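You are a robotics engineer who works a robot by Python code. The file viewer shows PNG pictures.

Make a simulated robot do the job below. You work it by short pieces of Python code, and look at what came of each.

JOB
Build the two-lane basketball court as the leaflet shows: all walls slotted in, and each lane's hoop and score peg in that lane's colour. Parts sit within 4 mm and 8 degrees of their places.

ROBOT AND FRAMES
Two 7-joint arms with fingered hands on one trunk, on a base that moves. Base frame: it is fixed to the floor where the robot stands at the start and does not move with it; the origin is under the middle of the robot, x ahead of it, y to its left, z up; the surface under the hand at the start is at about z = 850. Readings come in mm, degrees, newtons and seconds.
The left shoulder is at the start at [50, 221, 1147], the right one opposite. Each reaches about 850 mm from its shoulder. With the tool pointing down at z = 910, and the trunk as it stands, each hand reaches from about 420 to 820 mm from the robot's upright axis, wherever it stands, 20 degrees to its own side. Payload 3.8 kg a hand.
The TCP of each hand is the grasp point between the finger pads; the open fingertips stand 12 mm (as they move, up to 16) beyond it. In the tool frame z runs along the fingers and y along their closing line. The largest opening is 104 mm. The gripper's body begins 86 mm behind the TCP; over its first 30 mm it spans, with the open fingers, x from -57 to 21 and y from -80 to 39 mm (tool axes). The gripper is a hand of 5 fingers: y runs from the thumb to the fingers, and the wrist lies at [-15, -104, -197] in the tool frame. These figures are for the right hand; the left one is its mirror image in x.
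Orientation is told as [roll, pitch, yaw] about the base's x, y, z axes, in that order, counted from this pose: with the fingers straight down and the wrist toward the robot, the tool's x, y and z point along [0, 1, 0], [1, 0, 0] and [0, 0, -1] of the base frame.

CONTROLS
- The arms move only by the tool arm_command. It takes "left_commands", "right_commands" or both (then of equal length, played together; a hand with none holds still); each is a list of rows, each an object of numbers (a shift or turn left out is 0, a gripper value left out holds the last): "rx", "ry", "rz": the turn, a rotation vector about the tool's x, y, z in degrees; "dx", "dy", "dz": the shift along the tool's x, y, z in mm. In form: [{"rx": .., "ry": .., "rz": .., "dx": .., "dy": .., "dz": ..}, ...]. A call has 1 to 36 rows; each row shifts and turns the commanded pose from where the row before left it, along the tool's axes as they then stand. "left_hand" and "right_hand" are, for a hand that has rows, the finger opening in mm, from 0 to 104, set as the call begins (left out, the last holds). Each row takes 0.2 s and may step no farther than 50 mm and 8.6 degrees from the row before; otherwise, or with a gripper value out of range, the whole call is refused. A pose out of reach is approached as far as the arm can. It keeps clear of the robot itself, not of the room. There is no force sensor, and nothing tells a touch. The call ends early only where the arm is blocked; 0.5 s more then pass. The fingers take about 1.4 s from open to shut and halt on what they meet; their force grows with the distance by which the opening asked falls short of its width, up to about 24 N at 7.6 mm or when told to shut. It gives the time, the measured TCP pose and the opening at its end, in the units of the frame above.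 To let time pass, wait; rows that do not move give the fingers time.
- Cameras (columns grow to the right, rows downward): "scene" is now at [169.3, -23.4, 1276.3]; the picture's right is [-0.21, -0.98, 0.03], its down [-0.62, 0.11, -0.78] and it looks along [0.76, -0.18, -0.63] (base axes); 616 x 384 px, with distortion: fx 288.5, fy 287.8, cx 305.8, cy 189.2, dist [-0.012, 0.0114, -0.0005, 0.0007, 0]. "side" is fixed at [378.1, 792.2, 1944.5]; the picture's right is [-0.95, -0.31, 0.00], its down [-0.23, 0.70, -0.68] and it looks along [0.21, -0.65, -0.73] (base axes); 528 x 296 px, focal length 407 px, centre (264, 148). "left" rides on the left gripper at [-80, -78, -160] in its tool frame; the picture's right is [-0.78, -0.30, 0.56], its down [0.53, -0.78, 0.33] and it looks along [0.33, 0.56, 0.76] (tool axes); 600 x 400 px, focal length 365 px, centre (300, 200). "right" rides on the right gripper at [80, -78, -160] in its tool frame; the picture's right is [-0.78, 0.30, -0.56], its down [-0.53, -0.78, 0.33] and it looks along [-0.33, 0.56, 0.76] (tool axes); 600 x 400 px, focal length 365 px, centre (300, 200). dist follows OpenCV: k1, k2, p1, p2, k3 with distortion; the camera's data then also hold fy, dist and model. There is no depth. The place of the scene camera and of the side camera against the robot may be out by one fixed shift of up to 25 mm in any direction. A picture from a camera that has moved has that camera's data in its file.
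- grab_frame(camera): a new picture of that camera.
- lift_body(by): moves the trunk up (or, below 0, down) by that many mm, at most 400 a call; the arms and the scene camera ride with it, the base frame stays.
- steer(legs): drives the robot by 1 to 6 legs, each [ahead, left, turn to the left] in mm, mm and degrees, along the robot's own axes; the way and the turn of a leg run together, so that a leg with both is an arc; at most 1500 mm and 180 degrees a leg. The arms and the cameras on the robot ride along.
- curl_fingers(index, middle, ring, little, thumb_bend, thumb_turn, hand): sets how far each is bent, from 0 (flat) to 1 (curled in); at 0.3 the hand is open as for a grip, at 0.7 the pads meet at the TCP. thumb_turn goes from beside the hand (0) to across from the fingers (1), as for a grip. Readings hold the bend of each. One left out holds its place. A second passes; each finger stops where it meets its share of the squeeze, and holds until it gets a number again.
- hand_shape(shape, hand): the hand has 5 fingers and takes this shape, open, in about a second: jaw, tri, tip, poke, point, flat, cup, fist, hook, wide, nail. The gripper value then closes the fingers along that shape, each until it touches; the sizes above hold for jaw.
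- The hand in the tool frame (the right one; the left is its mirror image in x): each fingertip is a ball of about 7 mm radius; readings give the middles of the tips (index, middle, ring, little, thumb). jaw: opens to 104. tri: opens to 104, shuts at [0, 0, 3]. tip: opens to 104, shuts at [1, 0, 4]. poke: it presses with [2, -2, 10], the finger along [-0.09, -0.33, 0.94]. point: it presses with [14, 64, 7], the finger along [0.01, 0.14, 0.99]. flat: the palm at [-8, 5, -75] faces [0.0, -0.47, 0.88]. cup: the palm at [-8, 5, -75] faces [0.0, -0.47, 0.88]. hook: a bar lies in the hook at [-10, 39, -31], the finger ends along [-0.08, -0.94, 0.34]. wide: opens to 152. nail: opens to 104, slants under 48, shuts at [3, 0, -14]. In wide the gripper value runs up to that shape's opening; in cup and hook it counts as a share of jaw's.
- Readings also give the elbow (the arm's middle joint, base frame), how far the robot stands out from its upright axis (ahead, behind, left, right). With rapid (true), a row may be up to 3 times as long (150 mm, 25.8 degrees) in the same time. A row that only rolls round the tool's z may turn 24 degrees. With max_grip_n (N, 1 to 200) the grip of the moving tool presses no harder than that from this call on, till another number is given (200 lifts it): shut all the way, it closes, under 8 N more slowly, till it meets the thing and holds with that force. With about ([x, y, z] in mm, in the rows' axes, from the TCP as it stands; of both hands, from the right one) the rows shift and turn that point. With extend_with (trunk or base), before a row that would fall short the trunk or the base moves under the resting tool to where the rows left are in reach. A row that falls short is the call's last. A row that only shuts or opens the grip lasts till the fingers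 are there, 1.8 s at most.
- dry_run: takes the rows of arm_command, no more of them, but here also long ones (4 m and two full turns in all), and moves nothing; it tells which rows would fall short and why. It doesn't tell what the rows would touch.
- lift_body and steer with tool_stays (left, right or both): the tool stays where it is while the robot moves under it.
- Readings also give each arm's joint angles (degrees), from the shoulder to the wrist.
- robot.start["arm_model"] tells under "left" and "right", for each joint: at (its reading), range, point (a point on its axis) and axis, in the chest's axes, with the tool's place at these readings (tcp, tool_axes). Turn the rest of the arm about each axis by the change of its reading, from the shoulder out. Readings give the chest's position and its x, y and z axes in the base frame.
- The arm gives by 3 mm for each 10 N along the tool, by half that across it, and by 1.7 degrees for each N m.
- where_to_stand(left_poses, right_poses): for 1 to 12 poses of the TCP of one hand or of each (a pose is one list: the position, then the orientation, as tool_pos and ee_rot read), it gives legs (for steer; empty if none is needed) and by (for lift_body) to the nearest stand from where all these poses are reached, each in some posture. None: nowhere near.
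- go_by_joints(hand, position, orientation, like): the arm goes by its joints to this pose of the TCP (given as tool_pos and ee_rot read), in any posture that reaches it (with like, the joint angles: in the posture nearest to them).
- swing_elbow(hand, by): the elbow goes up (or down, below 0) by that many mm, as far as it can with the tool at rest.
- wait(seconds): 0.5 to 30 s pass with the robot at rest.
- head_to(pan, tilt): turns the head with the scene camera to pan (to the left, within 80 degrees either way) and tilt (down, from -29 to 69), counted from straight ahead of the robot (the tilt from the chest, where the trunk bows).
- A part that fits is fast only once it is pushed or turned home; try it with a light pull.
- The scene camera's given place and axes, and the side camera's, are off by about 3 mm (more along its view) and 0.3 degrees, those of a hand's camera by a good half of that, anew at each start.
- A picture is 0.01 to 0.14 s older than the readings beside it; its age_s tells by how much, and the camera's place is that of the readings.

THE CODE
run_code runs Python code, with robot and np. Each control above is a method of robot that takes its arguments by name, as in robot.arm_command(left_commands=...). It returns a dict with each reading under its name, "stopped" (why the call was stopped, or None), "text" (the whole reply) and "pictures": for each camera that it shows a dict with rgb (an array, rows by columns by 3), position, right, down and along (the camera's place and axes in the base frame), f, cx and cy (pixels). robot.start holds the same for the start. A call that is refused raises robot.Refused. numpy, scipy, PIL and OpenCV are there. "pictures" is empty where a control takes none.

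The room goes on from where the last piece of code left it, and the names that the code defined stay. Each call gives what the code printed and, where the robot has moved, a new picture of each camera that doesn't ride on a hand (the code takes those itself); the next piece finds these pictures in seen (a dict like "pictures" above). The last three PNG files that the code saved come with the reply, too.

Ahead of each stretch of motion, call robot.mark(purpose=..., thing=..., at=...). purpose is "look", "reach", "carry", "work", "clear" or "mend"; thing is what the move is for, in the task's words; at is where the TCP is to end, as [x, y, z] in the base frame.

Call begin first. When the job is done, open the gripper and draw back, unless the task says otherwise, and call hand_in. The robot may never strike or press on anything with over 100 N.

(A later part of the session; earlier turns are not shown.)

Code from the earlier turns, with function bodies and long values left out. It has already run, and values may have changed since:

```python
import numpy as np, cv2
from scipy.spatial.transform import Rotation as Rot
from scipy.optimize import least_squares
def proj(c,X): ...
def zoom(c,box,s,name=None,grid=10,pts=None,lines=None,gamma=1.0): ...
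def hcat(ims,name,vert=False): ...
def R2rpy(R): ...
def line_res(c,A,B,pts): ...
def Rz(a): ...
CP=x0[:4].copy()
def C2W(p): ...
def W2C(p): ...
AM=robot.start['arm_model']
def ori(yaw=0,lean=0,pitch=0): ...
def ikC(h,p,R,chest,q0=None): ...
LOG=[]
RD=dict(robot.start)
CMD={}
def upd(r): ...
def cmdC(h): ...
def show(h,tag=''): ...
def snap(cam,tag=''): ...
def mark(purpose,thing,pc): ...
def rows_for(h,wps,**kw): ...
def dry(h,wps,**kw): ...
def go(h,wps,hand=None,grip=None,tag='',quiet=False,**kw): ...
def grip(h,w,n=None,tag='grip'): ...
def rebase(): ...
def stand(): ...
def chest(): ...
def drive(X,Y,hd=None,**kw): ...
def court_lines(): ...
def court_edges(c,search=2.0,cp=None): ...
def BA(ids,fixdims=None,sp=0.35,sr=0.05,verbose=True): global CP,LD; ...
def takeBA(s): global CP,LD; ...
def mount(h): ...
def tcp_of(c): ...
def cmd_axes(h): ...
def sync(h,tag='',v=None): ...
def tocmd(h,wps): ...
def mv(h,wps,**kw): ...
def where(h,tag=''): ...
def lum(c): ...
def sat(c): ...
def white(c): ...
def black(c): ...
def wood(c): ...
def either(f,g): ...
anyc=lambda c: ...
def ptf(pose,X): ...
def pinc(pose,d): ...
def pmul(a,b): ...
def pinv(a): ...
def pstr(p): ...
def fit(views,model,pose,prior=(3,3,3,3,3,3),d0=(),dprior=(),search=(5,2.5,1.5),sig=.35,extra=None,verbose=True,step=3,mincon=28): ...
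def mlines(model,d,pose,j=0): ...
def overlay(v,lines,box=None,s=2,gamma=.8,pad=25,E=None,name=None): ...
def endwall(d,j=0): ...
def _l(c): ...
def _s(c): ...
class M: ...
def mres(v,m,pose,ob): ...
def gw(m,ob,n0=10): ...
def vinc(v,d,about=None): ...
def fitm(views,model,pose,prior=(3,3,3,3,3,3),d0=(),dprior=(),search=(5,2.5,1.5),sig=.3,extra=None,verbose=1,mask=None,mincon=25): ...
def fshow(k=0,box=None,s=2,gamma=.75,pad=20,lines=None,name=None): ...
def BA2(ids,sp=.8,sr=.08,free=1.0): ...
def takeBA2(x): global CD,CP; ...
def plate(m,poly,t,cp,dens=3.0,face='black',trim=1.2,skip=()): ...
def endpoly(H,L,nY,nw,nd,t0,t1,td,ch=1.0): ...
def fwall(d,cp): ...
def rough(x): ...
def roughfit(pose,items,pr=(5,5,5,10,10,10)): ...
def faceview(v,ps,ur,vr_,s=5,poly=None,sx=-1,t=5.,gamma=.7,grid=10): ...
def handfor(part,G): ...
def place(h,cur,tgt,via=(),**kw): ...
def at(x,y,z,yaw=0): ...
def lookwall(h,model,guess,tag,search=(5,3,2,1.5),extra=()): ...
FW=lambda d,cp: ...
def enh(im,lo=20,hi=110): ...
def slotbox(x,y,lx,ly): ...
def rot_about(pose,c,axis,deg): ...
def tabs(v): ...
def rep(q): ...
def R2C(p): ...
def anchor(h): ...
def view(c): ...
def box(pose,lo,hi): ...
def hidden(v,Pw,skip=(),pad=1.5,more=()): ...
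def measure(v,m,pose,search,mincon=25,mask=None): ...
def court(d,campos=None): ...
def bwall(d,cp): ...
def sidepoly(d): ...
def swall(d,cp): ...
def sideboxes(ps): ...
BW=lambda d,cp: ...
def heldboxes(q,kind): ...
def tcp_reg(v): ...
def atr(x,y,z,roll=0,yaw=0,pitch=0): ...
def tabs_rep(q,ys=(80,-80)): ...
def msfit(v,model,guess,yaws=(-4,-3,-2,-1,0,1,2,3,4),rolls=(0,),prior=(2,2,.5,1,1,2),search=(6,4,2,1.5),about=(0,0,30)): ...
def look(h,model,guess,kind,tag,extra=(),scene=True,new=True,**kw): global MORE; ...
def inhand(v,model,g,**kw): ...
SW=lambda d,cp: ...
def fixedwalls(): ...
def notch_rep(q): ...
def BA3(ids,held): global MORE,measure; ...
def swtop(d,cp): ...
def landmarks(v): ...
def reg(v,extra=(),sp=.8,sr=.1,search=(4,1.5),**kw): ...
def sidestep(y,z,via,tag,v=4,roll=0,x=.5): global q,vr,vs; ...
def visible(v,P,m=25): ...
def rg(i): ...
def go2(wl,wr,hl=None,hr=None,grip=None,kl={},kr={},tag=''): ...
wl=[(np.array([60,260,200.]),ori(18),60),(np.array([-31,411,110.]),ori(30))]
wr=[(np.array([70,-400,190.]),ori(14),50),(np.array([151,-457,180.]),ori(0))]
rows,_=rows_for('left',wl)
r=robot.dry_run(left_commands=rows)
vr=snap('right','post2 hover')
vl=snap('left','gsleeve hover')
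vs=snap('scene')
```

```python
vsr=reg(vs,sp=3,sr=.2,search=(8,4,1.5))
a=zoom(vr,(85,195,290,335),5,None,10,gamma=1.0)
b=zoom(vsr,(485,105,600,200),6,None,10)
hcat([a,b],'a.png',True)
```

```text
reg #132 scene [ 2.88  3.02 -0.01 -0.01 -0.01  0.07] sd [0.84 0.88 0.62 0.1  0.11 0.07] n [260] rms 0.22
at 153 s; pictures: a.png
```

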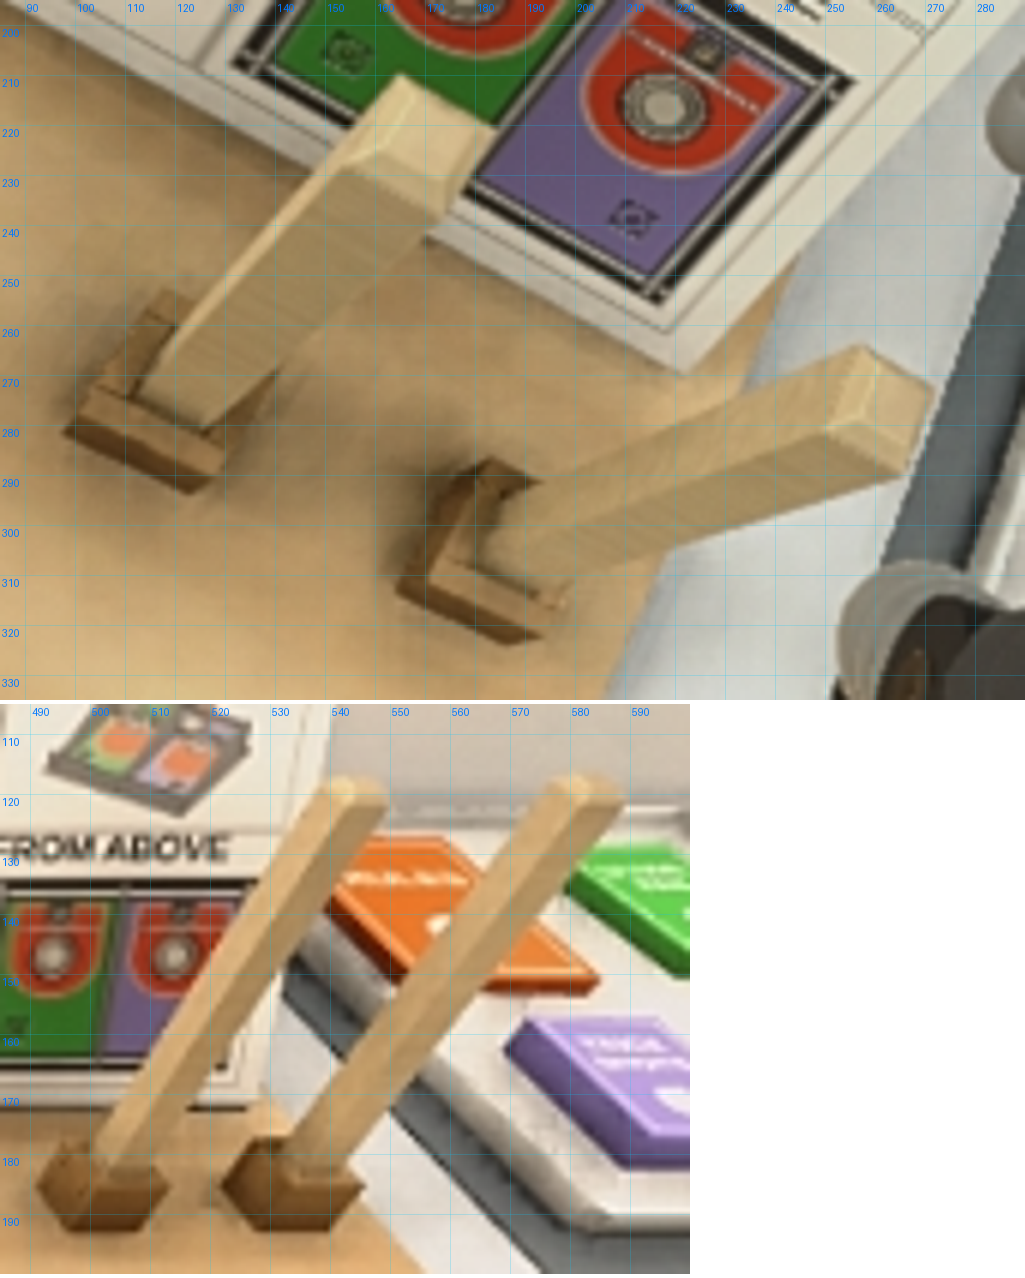

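```python
vr0=vinc(vr,np.array([2.8,.7,.7,0,0,0]))
def postlines(ps,L=153,w=6,t=4.6,c=4,both=True):
    S=[(-1,-1),(1,-1),(1,1),(-1,1),(-1,-1)]; out=[]
    for z,h in((L,t),(L-c,w))+(((c,w),(0,t)) if both else ((0,w),)): out.append([ptf(ps,(a*h,b*h,z)) for a,b in S])
    for a,b in S[:4]: out.append([ptf(ps,(a*t,b*t,L)),ptf(ps,(a*w,b*w,L-c)),ptf(ps,(a*w,b*w,c)),ptf(ps,(a*(t if both else w),b*(t if both else w),0))])
    return out
# picked points: (post, view, (sx,sy,kind), uv)
obs=[(2,vr0,(1,1,'t'),(257.5,264.2)),(2,vr0,(1,-1,'t'),(271.8,272.3)),(2,vr0,(-1,-1,'t'),(266.3,286.2)),(2,vr0,(-1,1,'t'),(252.8,278.6)),
 (2,vr0,(-1,1,'s'),(248.5,281)),(2,vr0,(-1,-1,'s'),(265,290.5)),(2,vr0,(-1,1,'h'),(180,306.5)),(2,vr0,(-1,-1,'h'),(194,313.8)),
 (1,vr0,(1,1,'t'),(165.3,210)),(1,vr0,(1,-1,'t'),(183.5,220.3)),(1,vr0,(-1,-1,'t'),(176,234.8)),(1,vr0,(-1,1,'t'),(158.8,224.8)),
 (1,vr0,(-1,1,'s'),(154.3,228)),(1,vr0,(-1,-1,'s'),(174.7,238.7)),(1,vr0,(-1,1,'h'),(112,274.3)),(1,vr0,(-1,-1,'h'),(125.8,281.3)),
 (1,vsr,(0,0,'t'),(544.3,118.3)),(2,vsr,(0,0,'t'),(583.8,118.1)),(1,vsr,(-1,-1,'h'),(508.6,183.0)),(2,vsr,(-1,-1,'h'),(540.8,183.5))]
def pp(x,k):
    q=x[5*(k-1):5*k]; return (np.array([q[0],q[1],-9.5]),Rot.from_euler('xyz',q[2:5],degrees=True).as_matrix())
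def res(x):
    L,w,t,c,hz=x[10:15]; r=[]
    for k,v,(a,b,kind),uv in obs:
        X={'t':(a*t,b*t,L),'s':(a*w,b*w,L-c),'h':(a*w,b*w,hz)}[kind]
        r+=list((proj(v,ptf(pp(x,k),X))[0]-uv)/.5)
    return np.r_[r,x[[2,3,7,8]]/1.5]
s=least_squares(res,[158,-397,0,0,0,154,-457,0,0,0,153,6,4.6,4,14],loss='soft_l1'); x=s.x
print(x.round(2)); print(np.sqrt(np.diag(np.linalg.inv(s.jac.T@s.jac))).round(2)); print(s.fun.round(1))
P1,P2=pp(x,1),pp(x,2); Ls=postlines(P1,*x[10:14])+postlines(P2,*x[10:14])
print(ptf(P1,(0,0,110)),ptf(P2,(0,0,110)))
hcat([zoom(vr0,(85,195,290,335),4,None,0,lines=Ls),zoom(vsr,(485,105,600,200),5,None,0,lines=Ls)],'a.png',True)
```

```text
[ 157.48 -394.37    0.02   -0.01    1.24  158.15 -457.29   -0.76   -0.43   -0.19  158.35    6.11    4.9     2.77   20.27]
[0.48 0.41 0.16 0.22 1.31 0.73 0.76 0.31 0.29 1.34 0.76 0.13 0.09 0.52 1.11]
[ 2.4  0.3  0.3 -0.6  0.   1.  -0.3  0.9 -0.9 -0.5  0.1 -0.6  0.8  1.3 -2.5 -1.1  4.3  1.1  0.2 -1.5 -1.2 -0.7 -0.3  1.3 -0.5 -0.6  0.3  0.1 -0.5  0.3  0.5
 -0.5  0.9  0.1 -1.3  0.4  0.2  0.8  0.4 -0.6  0.  -0.  -0.5 -0.3]
[ 157.45 -394.41  100.5 ] [ 157.32 -455.82  100.49]
at 153 s; pictures: a.png
```

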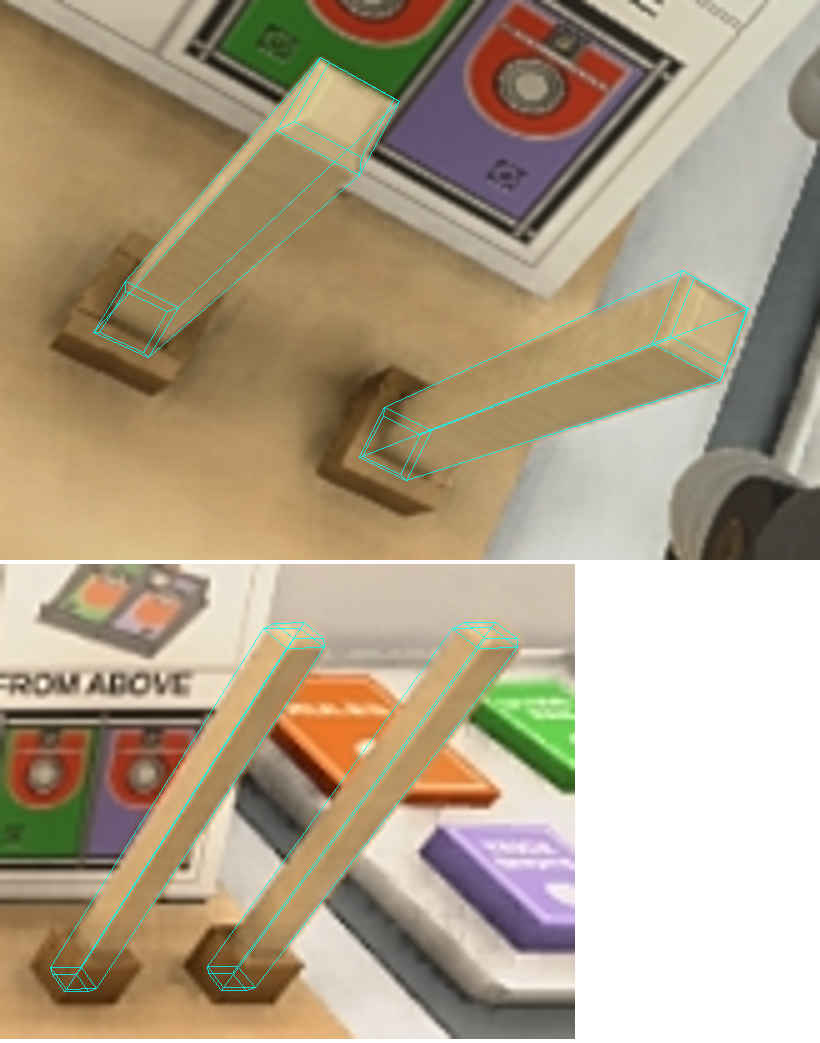

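```python
PD=np.array([158.5,6.0,4.85,3.0])
t=tcp_of(vr); t=(t[0]+[2.8,.7,.7],t[1]); print('true tcp',t[0].round(2),R2rpy(t[1]).round(2),'cmd',cmdC('right')[0].round(2))
e=t[0]-cmdC('right')[0]
tg=np.array([157.35,-455.8+1.8,104.])
mark('reach','hoop post',tg)
go('right',[(tg-e+[0,0,45],ori(0),20),(tg-e,ori(0))],hand=34,v=30)
v1=snap('right','post2 open')
grip('right',0,8)
v2=snap('right','post2 gripped'); vs=snap('scene')
hcat([zoom(vinc(v,np.array([2.8,.7,.7,0,0,0])),(100,180,400,380),3,None,0,lines=postlines(P2,*PD),gamma=.8) for v in(v1,v2)],'a.png',True)
```

```text
true tcp [ 153.82 -455.62  181.38] [ 0.25 -0.13 -0.2 ] cmd [ 151. -457.  180.]
 r at [ 153.7 -455.4  102.1] rpy [ 0.2  0.  -0.2] | meas-cmd [-0.9  0.  -0.5] [ 0.2  -0.   -0.24] w 34.0 t 155.0 
grip r at [ 153.9 -454.9  102.2] rpy [ 0.1  0.  -0.1] | meas-cmd [-0.7  0.5 -0.4] [ 0.1  -0.   -0.14] w 4.2 t 156.6 
   tips [[5.8, 6.7, 4.3], [-11.2, 10.7, 4.9], [-27.0, 3.0, 0.8], [-43.0, 6.4, -12.0], [-0.7, -9.7, 2.9]] [0.7, 0.66, 0.71, 0.71, 0.68, 1.0]
at 157 s; pictures: scene, side, a.png
```

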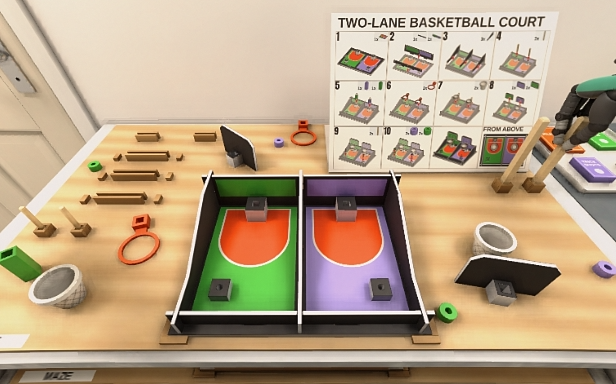

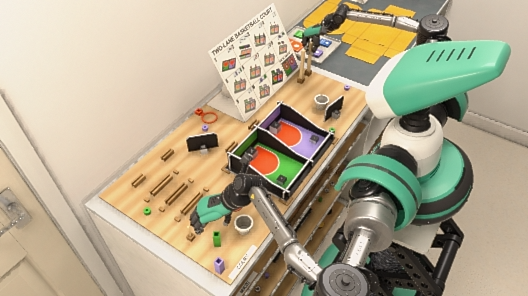

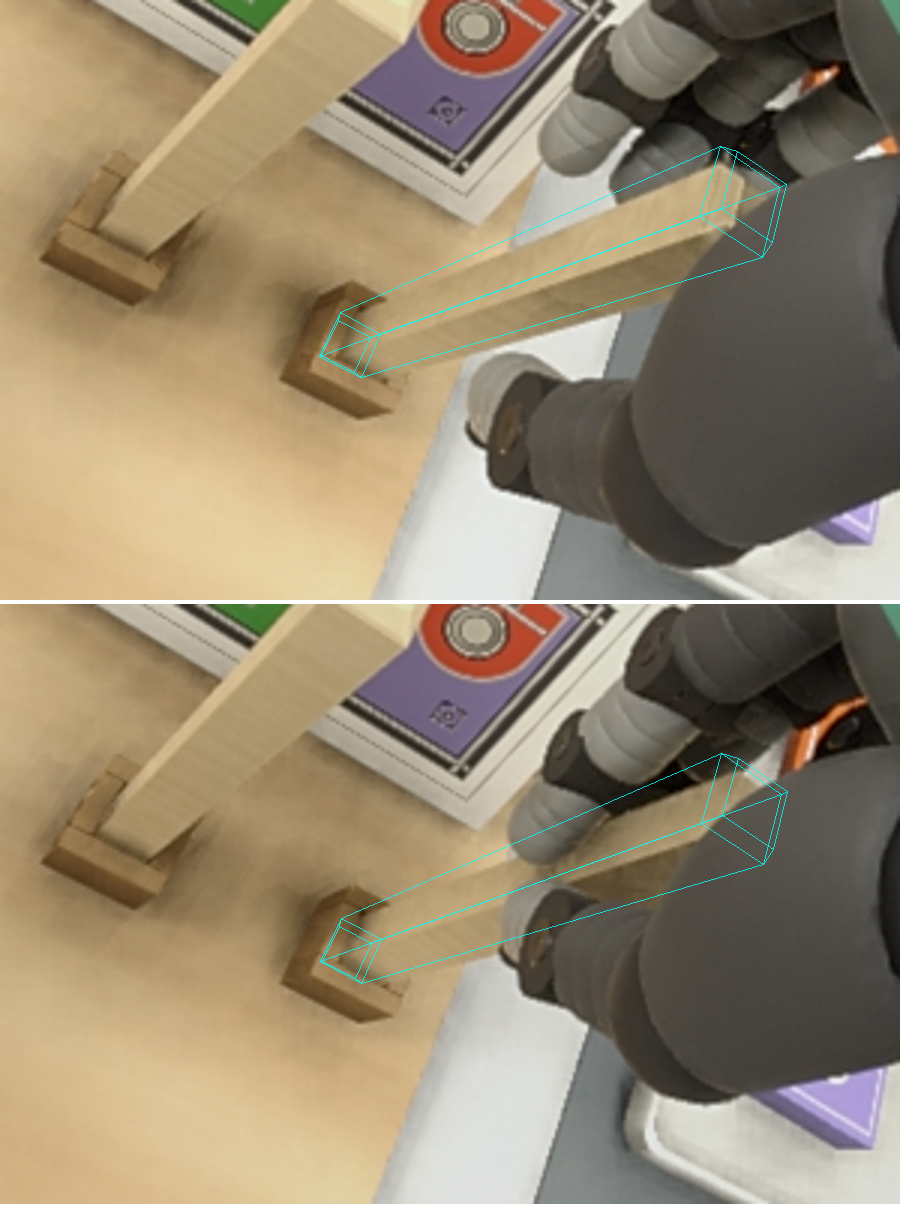

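```python
t=tcp_of(v2); tips=[ptf(t,q) for q in RD['right_fingertips']]
hcat([zoom(v1,(185,210,375,330),5,None,10,gamma=.7),zoom(v2,(185,210,375,330),5,None,10,gamma=.7,pts=tips)],'a.png',True)
for i in (16,54,80,92): print(i,LOG[i]['rd']['right_gripper_width'],LOG[i]['rd']['right_fingertips'])
```

```text
16 0.0 [[4.7, 6.9, 4.2], [-11.0, 4.4, 3.5], [-27.2, 1.7, -1.1], [-41.7, 2.2, -12.5], [0.9, -7.8, 3.1]]
54 0.2 [[6.5, 8.2, 5.7], [-10.7, 6.2, 2.9], [-28.1, 1.8, -0.2], [-42.5, 3.1, -11.7], [0.8, -7.6, 3.8]]
80 2.0 [[5.6, 5.6, 4.5], [-11.1, 4.7, 3.0], [-27.6, 1.5, 1.6], [-42.9, 3.1, -12.6], [-0.5, -10.6, 3.2]]
92 1.5 [[6.7, 7.4, 4.2], [-12.0, 5.7, 3.2], [-27.6, 2.0, 0.0], [-43.6, 3.7, -12.2], [0.5, -8.9, 3.1]]
at 157 s; pictures: a.png
```

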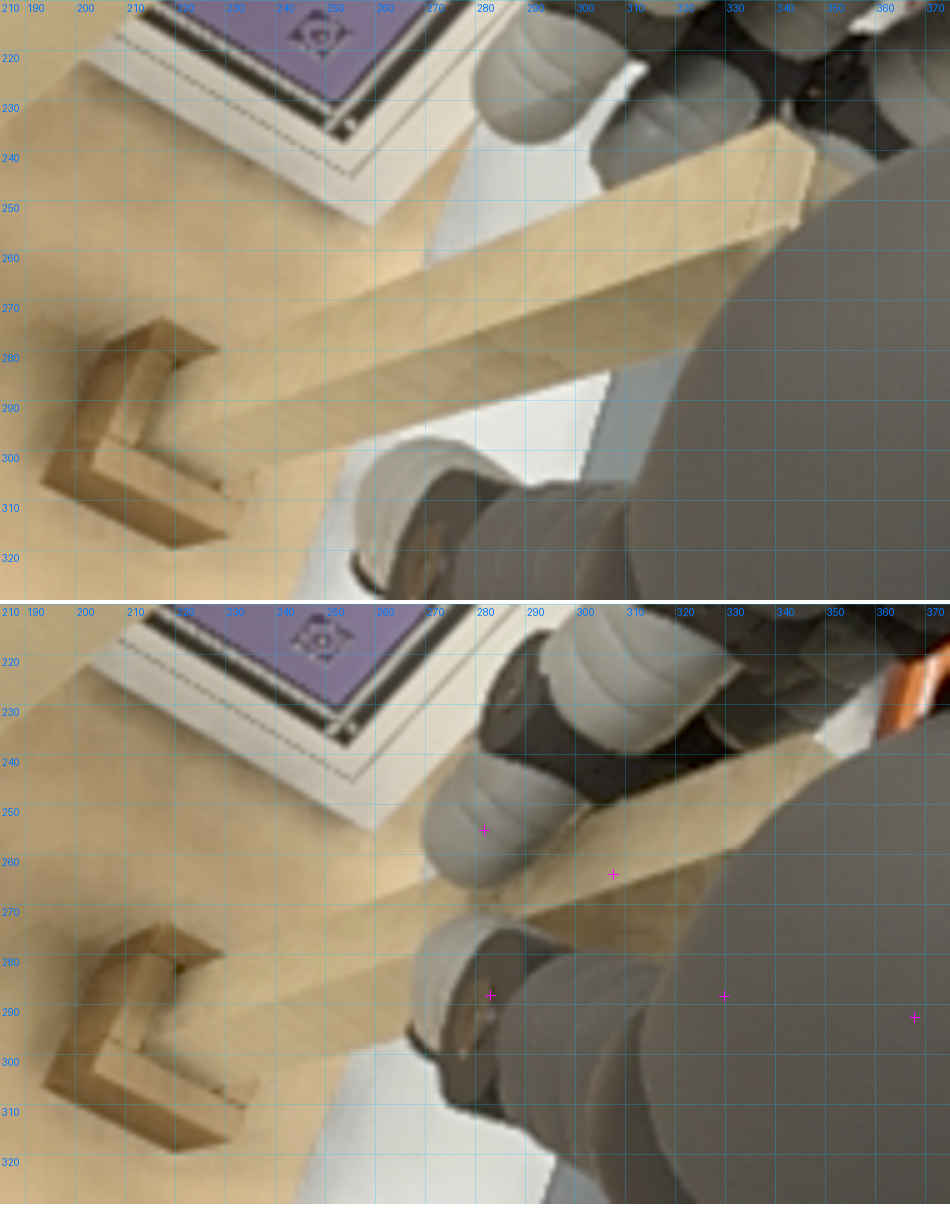

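```python
def linefit(v,pose,pts,lns,prior=(3,3,.5,3,3,8),extra=None):
    """pts: (X,uv); lns: (A,B,uv) picked points on model lines"""
    pr=np.array(prior,float)
    def res(x):
        ps=pinc(pose,x); r=list(x/pr)
        for X,uv in pts: r+=list((proj(v,ptf(ps,X))[0]-uv)/.5)
        for A,B,uvs in lns: r+=list(line_res(v,ptf(ps,A),ptf(ps,B),np.array(uvs,float))/.4)
        if extra: r+=list(extra(ps))
        return np.array(r)
    s=least_squares(res,np.zeros(6),loss='soft_l1'); print('  sd',np.sqrt(np.diag(np.linalg.inv(s.jac.T@s.jac))).round(2),'res',s.fun[6:].round(1)); return pinc(pose,s.x)
L,w,tt,c=PD
E=lambda a,b:((a*w,b*w,10),(a*w,b*w,150))
o=np.array([2.8,.7,.7,0,0,0])
q1=linefit(vinc(v1,o),P2,[((tt,tt,L),(347.8,240.3)),((w,w,L-c),(340.5,233.8)),((-tt,tt,L),(345,255)),((-w,w,20.3),(213,299.5))],
  [E(1,1)+([(271,262.7),(305.5,248),(330,238)],),E(-1,1)+([(280,275.6),(320,262),(250,285.8)],),E(-1,-1)+([(257,297.3),(300,286),(320,280.5)],)])
q2=linefit(vinc(v2,o),P2,[((w,w,L-c),(347,236.3)),((-w,w,20.3),(213.5,299.2))],
  [E(1,1)+([(271,265),(310,250.2),(340,238.8)],),E(-1,1)+([(290,273),(330,259.5),(250,286.3)],),E(-1,-1)+([(256,299.5),(265,297.6),(316,285.5)],)])
for q,v in((q1,v1),(q2,v2)):
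    t=tcp_of(v); t=(t[0]+o[:3],t[1]); print(pstr(q),'post at tcp height, tool axes',((ptf(q,(0,0,109))-t[0])@t[1]).round(2))
hcat([zoom(vinc(v,o),(185,210,375,330),4,None,0,gamma=.7,lines=postlines(q,*PD)) for v,q in((v1,q1),(v2,q2))],'a.png',True)
```

```text
sd [0.45 0.42 0.49 0.21 0.22 1.14] res [ -0.6 -10.    2.3  -0.4  -5.   -0.5  -0.2  -2.2   1.2  -0.5  -0.7  -0.7  -1.1  -0.4  -0.9   0.2   0.1]
  sd [0.45 0.4  0.49 0.2  0.25 1.1 ] res [-0.2 -0.5 -0.1 -2.4 -0.4 -0.   0.2 -0.1 -1.2  0.5 -1.6 -0.6  1.8]
[ 155.71 -456.2    -9.6 ] [ 0.2  -0.1   0.52] post at tcp height, tool axes [-1.73  0.56  2.96]
[ 155.33 -456.74   -9.53] [ 0.59  0.08 -7.92] post at tcp height, tool axes [-3.47  0.2   3.05]
at 157 s; pictures: a.png
```

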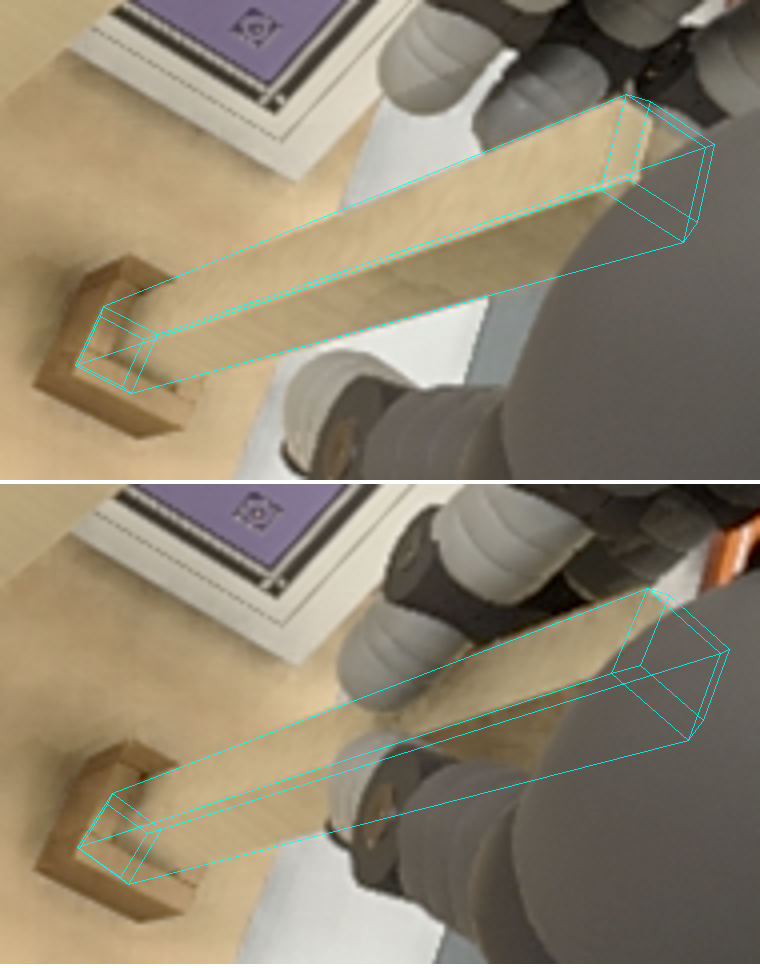

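```python
mark('mend','hoop post',tg)
r=upd(robot.hand_shape(shape='tip',hand='right')); print(r['stopped'],RD['right_fingertips'],RD['right_bend'],RD['right_gripper_width'],RD['right_shape'])
v3=snap('right','tip open')
t=tcp_of(v3)
zoom(v3,(100,100,450,400),2.8,'a.png',0,gamma=.7,pts=[ptf(t,q) for q in RD['right_fingertips']])
```

```text
None [[1.1, 57.2, 3.5], [-9.0, -2.0, -44.9], [-25.3, -7.8, -52.9], [-36.4, -9.4, -59.3], [-0.4, -56.7, 1.8]] [0.32, 0.91, 0.94, 0.94, 0.32, 0.97] 96.3 tip
at 158 s; pictures: scene, side, a.png
```

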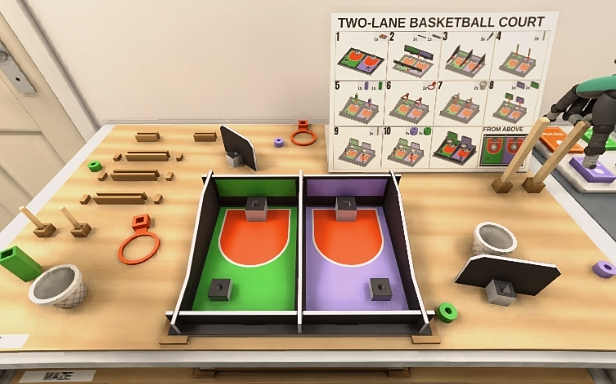

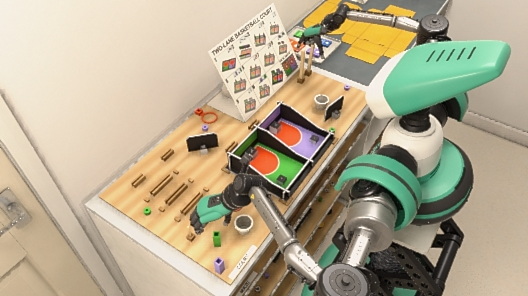

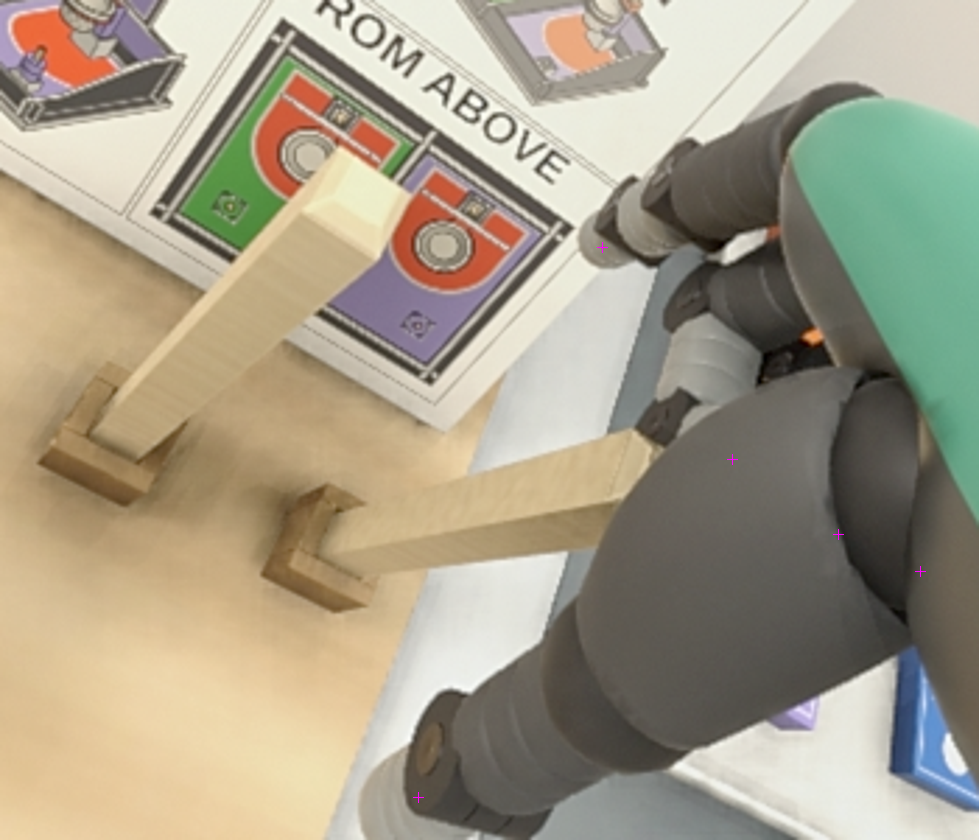

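```python
f=lambda x,y:(100+x/2.8,100+y/2.8)
q3=linefit(vinc(v3,o),q2,[((w,w,L-c),f(637,430)),((-w,w,20.3),f(320,555))],
  [E(1,1)+([f(470,478),f(600,440),f(380,502)],),E(-1,1)+([f(450,531),f(610,500),f(380,545)],),E(-1,-1)+([f(430,570),f(590,548)],)],prior=(3,3,1,5,5,8))
t=tcp_of(v3); t=(t[0]+o[:3],t[1]); print(pstr(q3),'top, tool axes',((ptf(q3,(0,0,L))-t[0])@t[1]).round(2),t[0].round(1)); show('right')
zoom(vinc(v3,o),(180,180,380,330),4,'a.png',0,gamma=.7,lines=postlines(q3,*PD))
```

```text
sd [0.41 0.46 1.22 0.24 0.22 1.13] res [ 0.1 -0.7 -0.   0.6  1.   0.3 -0.4  0.  -0.4  0.5  0.2 -2.3]
[ 157.86 -458.88  -10.29] [-1.91 -5.4  -2.06] top, tool axes [  2.03 -11.83 -45.22] [ 154.9 -455.1  102.2]
 r at [ 153.9 -455.6  102.4] rpy [ 0.1  0.1 -0.1] | meas-cmd [-0.6 -0.2 -0.2] [ 0.1   0.1  -0.14] w 96.3 t 157.5
at 158 s; pictures: a.png
```

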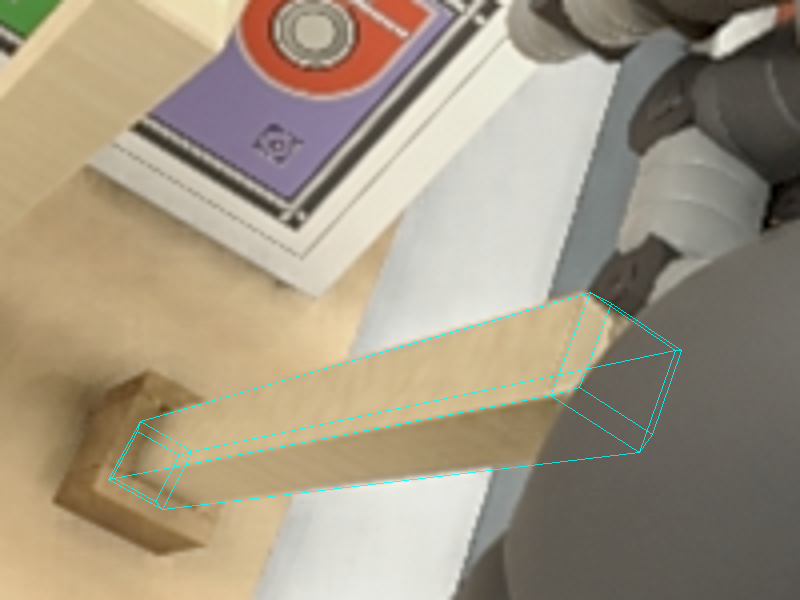

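```python
t=tcp_of(v3); t=(t[0]+o[:3],t[1]); e=t[0]-cmdC('right')[0]
tilt=Rot.from_euler('xyz',[-1.9,-5.4,0],degrees=True).as_matrix()
Rg=tilt@ori(-1); gp=ptf(q3,(0,0,L-15))-Rg@np.array([.7,0,0])
print(gp,e)
mark('mend','hoop post',gp)
p0=cmdC('right')[0]
go('right',[(p0+[2,0,20],ori(0),8),(gp-e,Rg)],hand=34,v=20)
v4=snap('right','tip at post'); t=tcp_of(v4); print(RD['right_fingertips'],RD['right_bend'])
zoom(vinc(v4,o),(160,170,400,350),4,'a.png',10,gamma=.7,pts=[ptf(t,q)+o[:3] for q in RD['right_fingertips']],lines=postlines(q3,*PD))
```

```text
[ 144.53 -454.32  132.52] [ 0.39  0.31 -0.43]
 r at [ 142.4 -454.1  133.6] rpy [-2.  -5.4 -1.1] | meas-cmd [-1.7  0.5  0.6] [-0.19  0.04 -0.16] w 39.2 t 160.4 
[[-0.7, 24.8, 4.6], [-8.5, -3.0, -46.7], [-25.3, -7.1, -55.2], [-36.1, -8.6, -61.0], [-1.3, -29.5, 3.2]] [0.57, 0.93, 0.95, 0.96, 0.53, 1.0]
at 160 s; pictures: scene, side, a.png
```

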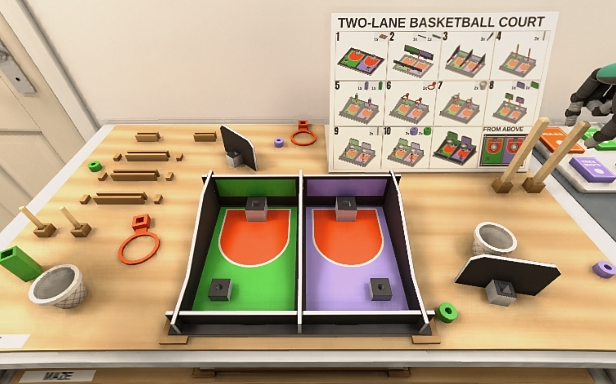

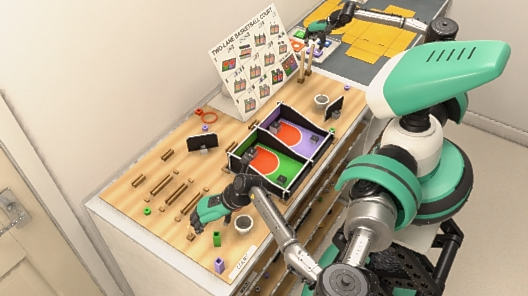

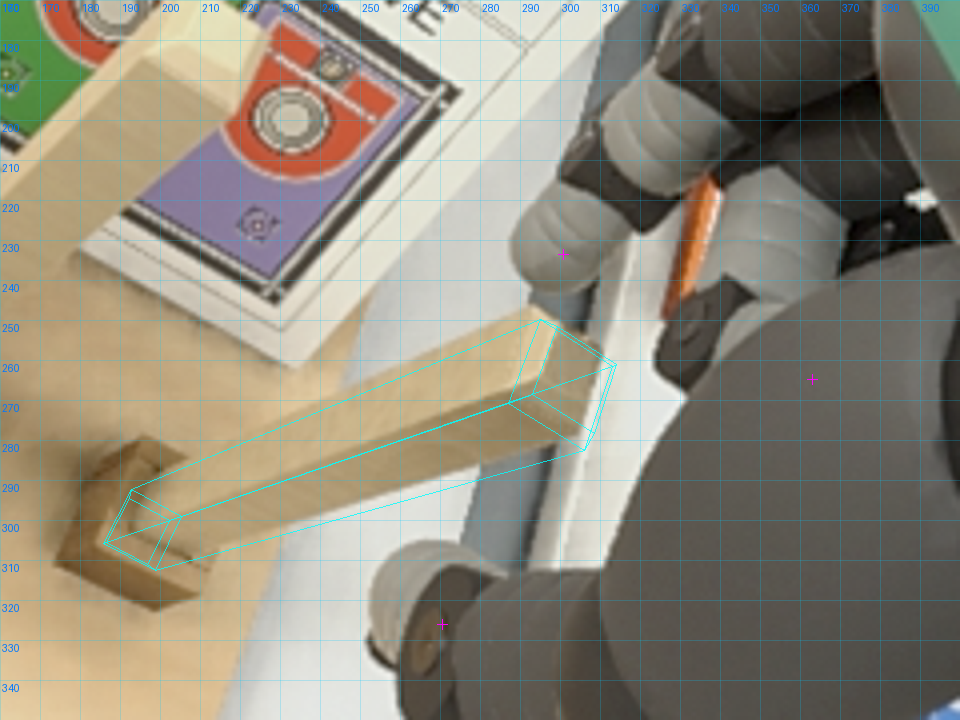

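```python
v4=snap('right','tip at post'); print(RD['right_fingertips'],RD['right_gripper_width'])
f=lambda x,y:(160+x/4,170+y/4)
q4=linefit(vinc(v4,o),q3,[((w,w,L-c),f(533,307)),((tt,-tt,L),f(599,343)),((-w,-w,L-c),f(570,438)),((-tt,tt,L),f(527,378)),((-w,w,20.3),f(140,530))],
  [E(1,1)+([f(440,347),f(350,386),f(200,452)],),E(-1,1)+([f(480,401),f(400,432),f(300,470)],),E(-1,-1)+([f(480,461),f(400,486),f(300,520)],)],prior=(3,3,1,5,5,8))
t=tcp_of(v4); t=(t[0]+o[:3],t[1]); print(pstr(q4),'top, tool axes',((ptf(q4,(0,0,L))-t[0])@t[1]).round(2),((ptf(q4,(0,0,L-18))-t[0])@t[1]).round(2),t[0].round(1)); show('right')
zoom(vinc(v4,o),(160,220,340,330),5,'a.png',0,gamma=.7,lines=postlines(q4,*PD),pts=[ptf(t,q) for q in RD['right_fingertips']])
```

```text
[[-0.7, 24.8, 4.6], [-8.5, -3.0, -46.7], [-25.3, -7.1, -55.2], [-36.1, -8.6, -61.0], [-1.3, -29.5, 3.2]] 39.2
  sd [0.55 0.54 1.32 0.27 0.24 1.05] res [-3.  -0.6  3.7  0.8  5.4 -3.3 -0.8  2.5 -0.3 -0.3  1.  -0.  -1.2 -0.   0.5  0.7 -1.1 -1.1  0.5]
[ 160.06 -459.82  -11.16] [-3.17 -5.26  3.07] top, tool axes [  2.28   1.2  -12.53] [2.04 1.28 5.46] [ 145.  -454.6  133.9]
 r at [ 142.4 -454.1  133.6] rpy [-2.  -5.4 -1.1] | meas-cmd [-1.7  0.5  0.6] [-0.19  0.04 -0.16] w 39.2 t 160.4
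at 160 s; pictures: a.png
```

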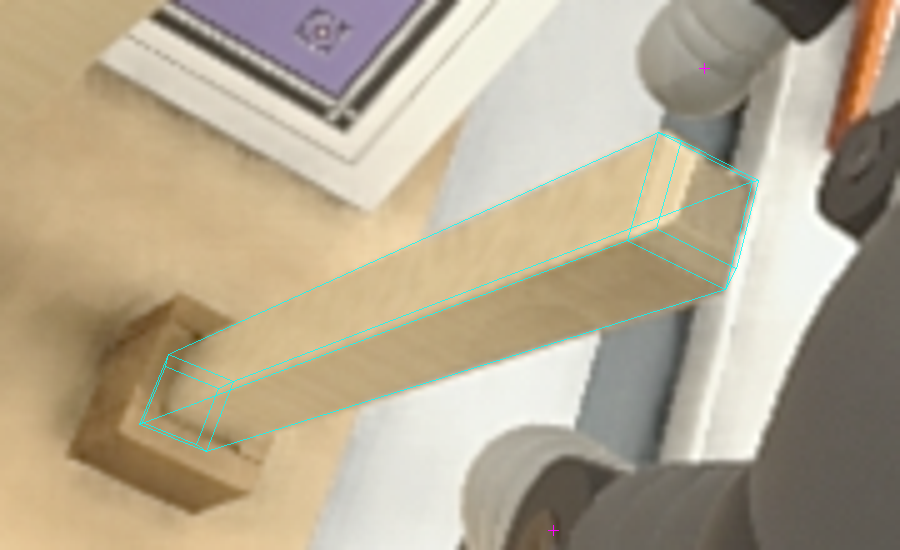

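```python
p,R=cmdC('right')
mark('reach','hoop post',p)
go('right',[(p+R@np.array([1.5,1.8,1.0]),Rz(1)@R)],hand=0,grip=8)
grip('right',0,8)
v5=snap('right','post2 tip-gripped'); t=tcp_of(v5)
zoom(vinc(v5,o),(160,220,340,330),5,'a.png',10,gamma=.7,pts=[ptf(t,q)+o[:3] for q in RD['right_fingertips']])
```

```text
r at [ 144.3 -454.9  132.5] rpy [-2.1 -5.3 -0.1] | meas-cmd [-1.8 -1.7  0.4] [-0.29  0.13 -0.17] w 23.6 t 161.1 
grip r at [ 144.2 -454.   131.6] rpy [-2.1 -5.2 -0.1] | meas-cmd [-1.9 -0.8 -0.5] [-0.29  0.23 -0.17] w 8.7 t 162.1 
   tips [[1.5, 8.1, 3.8], [-9.2, -3.8, -50.4], [-24.4, -6.8, -57.8], [-36.0, -7.2, -63.6], [0.0, -13.7, 2.3]] [0.69, 0.95, 0.97, 0.98, 0.65, 1.0]
at 162 s; pictures: scene, side, a.png
```

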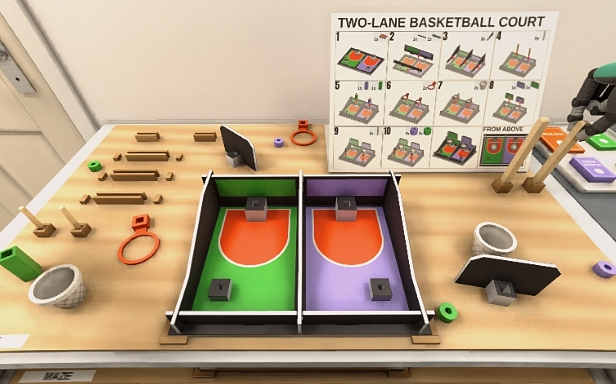

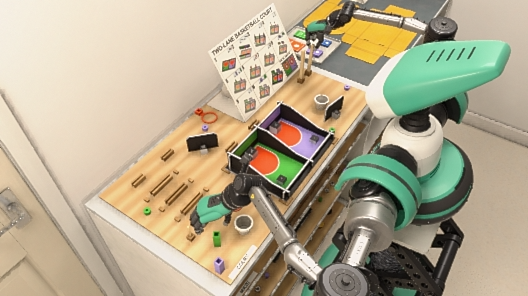

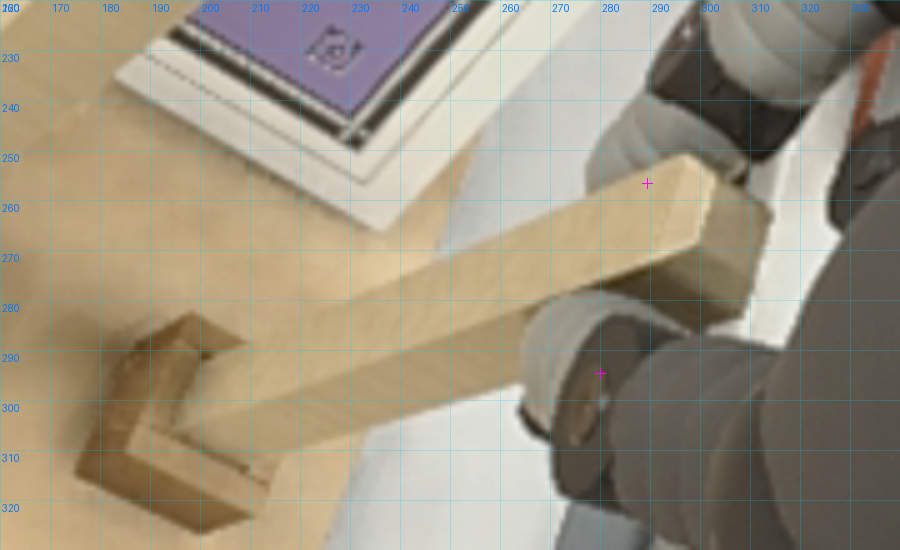

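```python
mark('carry','hoop post',(83,78,235))
go('right',[(np.array([157.0,-457.3,133.5]),ori(0),2),(np.array([157.0,-457.3,168.]),ori(0))],v=14,v0=.4,v1=.7)
v6=snap('right','post2 lifted'); print(RD['right_fingertips'])
zoom(vinc(v6,o),(160,220,340,330),5,'a.png',10,gamma=.7)
```

```text
r at [ 156.9 -458.3  168.9] rpy [0.1 0.  0.2] | meas-cmd [-0.1 -1.   0.9] [0.1  0.   0.16] w 8.1 t 163.6 
[[1.4, 7.7, 4.0], [-9.3, -2.2, -59.4], [-24.9, -5.0, -66.4], [-36.7, -6.7, -69.3], [0.0, -13.7, 2.3]]
at 164 s; pictures: scene, side, a.png
```

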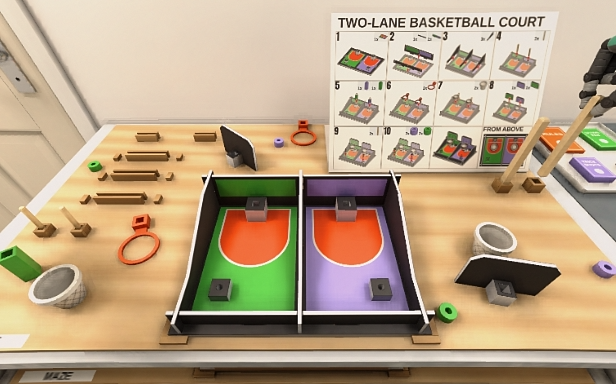

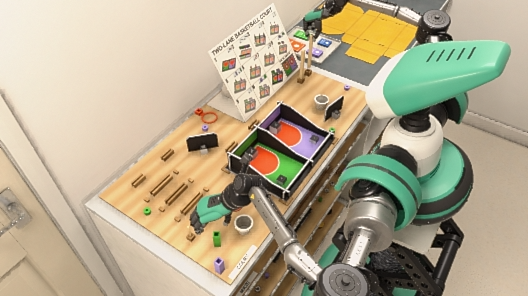

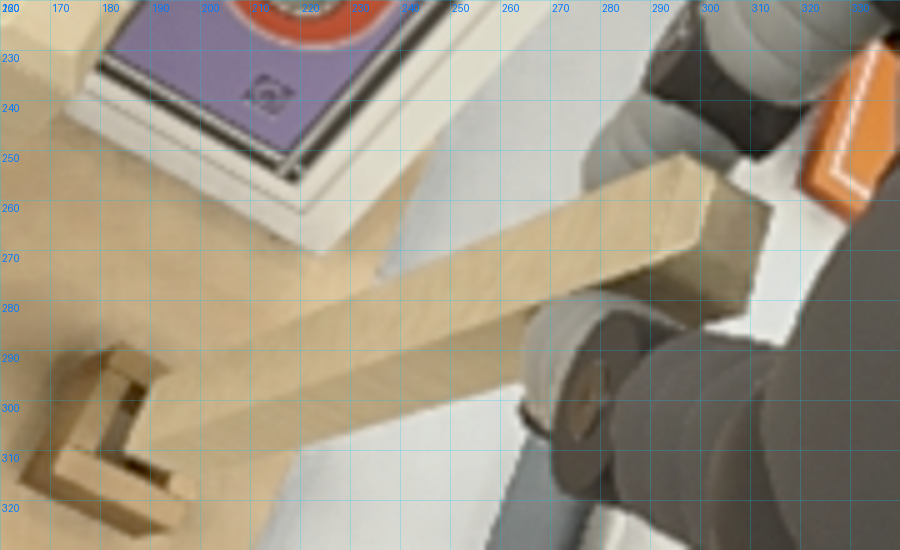

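```python
wp=[(np.array([95,-440,225.]),ori(0),40),(np.array([70,-250,245.]),ori(0),60),(np.array([78,20,245.]),ori(0),30),(np.array([80,77,228.]),ori(0))]
rows,_=rows_for('right',wp+[(np.array([80,77,140.]),ori(0))]); txt=robot.dry_run(right_commands=rows)['text']; print(len(rows),txt[:300])
if txt.startswith('every row'):
    go('right',wp,v=40,acc=.2,v0=.25,v1=.15)
    v7=snap('right','post2 over'); vs=snap('scene'); print(RD['right_fingertips'],W2C(RD['right_elbow']))
    hcat([zoom(v7,(0,0,600,400),1.7,None,0,gamma=.8),zoom(vs,(180,20,380,260),3,None,0,gamma=.8)],'a.png',True)
```

```text
19 right hand would fall short: row 13, 14, 15, 16 (row 13: joint 2 at its end (1 is at the shoulder); short by 12.0 mm and 0.0 degrees; another posture of the arm reaches the last pose; with extend_with the robot looks for a place from which the rows are in reach)
right fingertips at the last pose, as
at 164 s; pictures: scene, side
```

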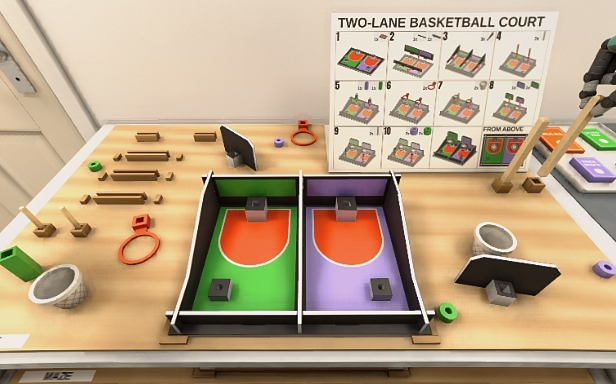

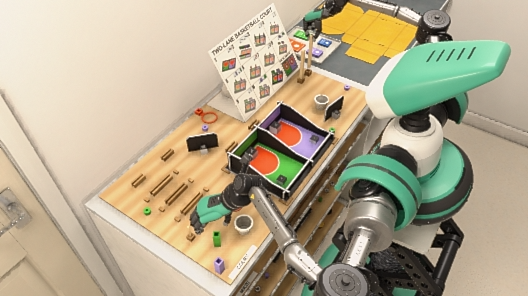

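```python
wp=[(np.array([95,-440,225.]),ori(8),40),(np.array([70,-250,245.]),ori(40),60),(np.array([78,20,245.]),ori(86),30),(np.array([80,77,228.]),ori(90))]
rows,_=rows_for('right',wp+[(np.array([80,77,140.]),ori(90))]); txt=robot.dry_run(right_commands=rows)['text']; print(len(rows),txt[:300])
for yaw in(0,90):
  for p in((81,78,235),(81,78,145),(81,-78,235)):
    q,e_,pts=ikC('right',p,ori(yaw),chest(),RD['right_joint angles']); print(yaw,p,q.round(0),round(e_,1),pts[3].round(0))
```

```text
20 right hand would fall short: row 15, 16, 17 (row 15: joint 2 at its end (1 is at the shoulder); short by 34.0 mm and 6.0 degrees; another posture of the arm reaches the last pose; with extend_with the robot looks for a place from which the rows are in reach)
right fingertips at the last pose, as now
0 (81, 78, 235) [-53. 144.  86. 107.  77. -77.  85.] 129.7 [-166. -367.  397.]
0 (81, 78, 145) [-63. 144.  81. 116.  66. -66.  86.] 90.9 [-147. -368.  352.]
0 (81, -78, 235) [-37. 144.  65. 107.  91. -69.  70.] 0.0 [-202. -369.  445.]
90 (81, 78, 235) [-63. 144.  88.  95. 125. -55. -33.] 73.3 [-148. -367.  356.]
90 (81, 78, 145) [-63. 144.  76.  99. 125. -44. -37.] 69.9 [-146. -368.  350.]
90 (81, -78, 235) [-53. 142.  74.  81. 141. -72. -52.] 0.0 [-167. -376.  388.]
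at 164 s; pictures: scene, side
```

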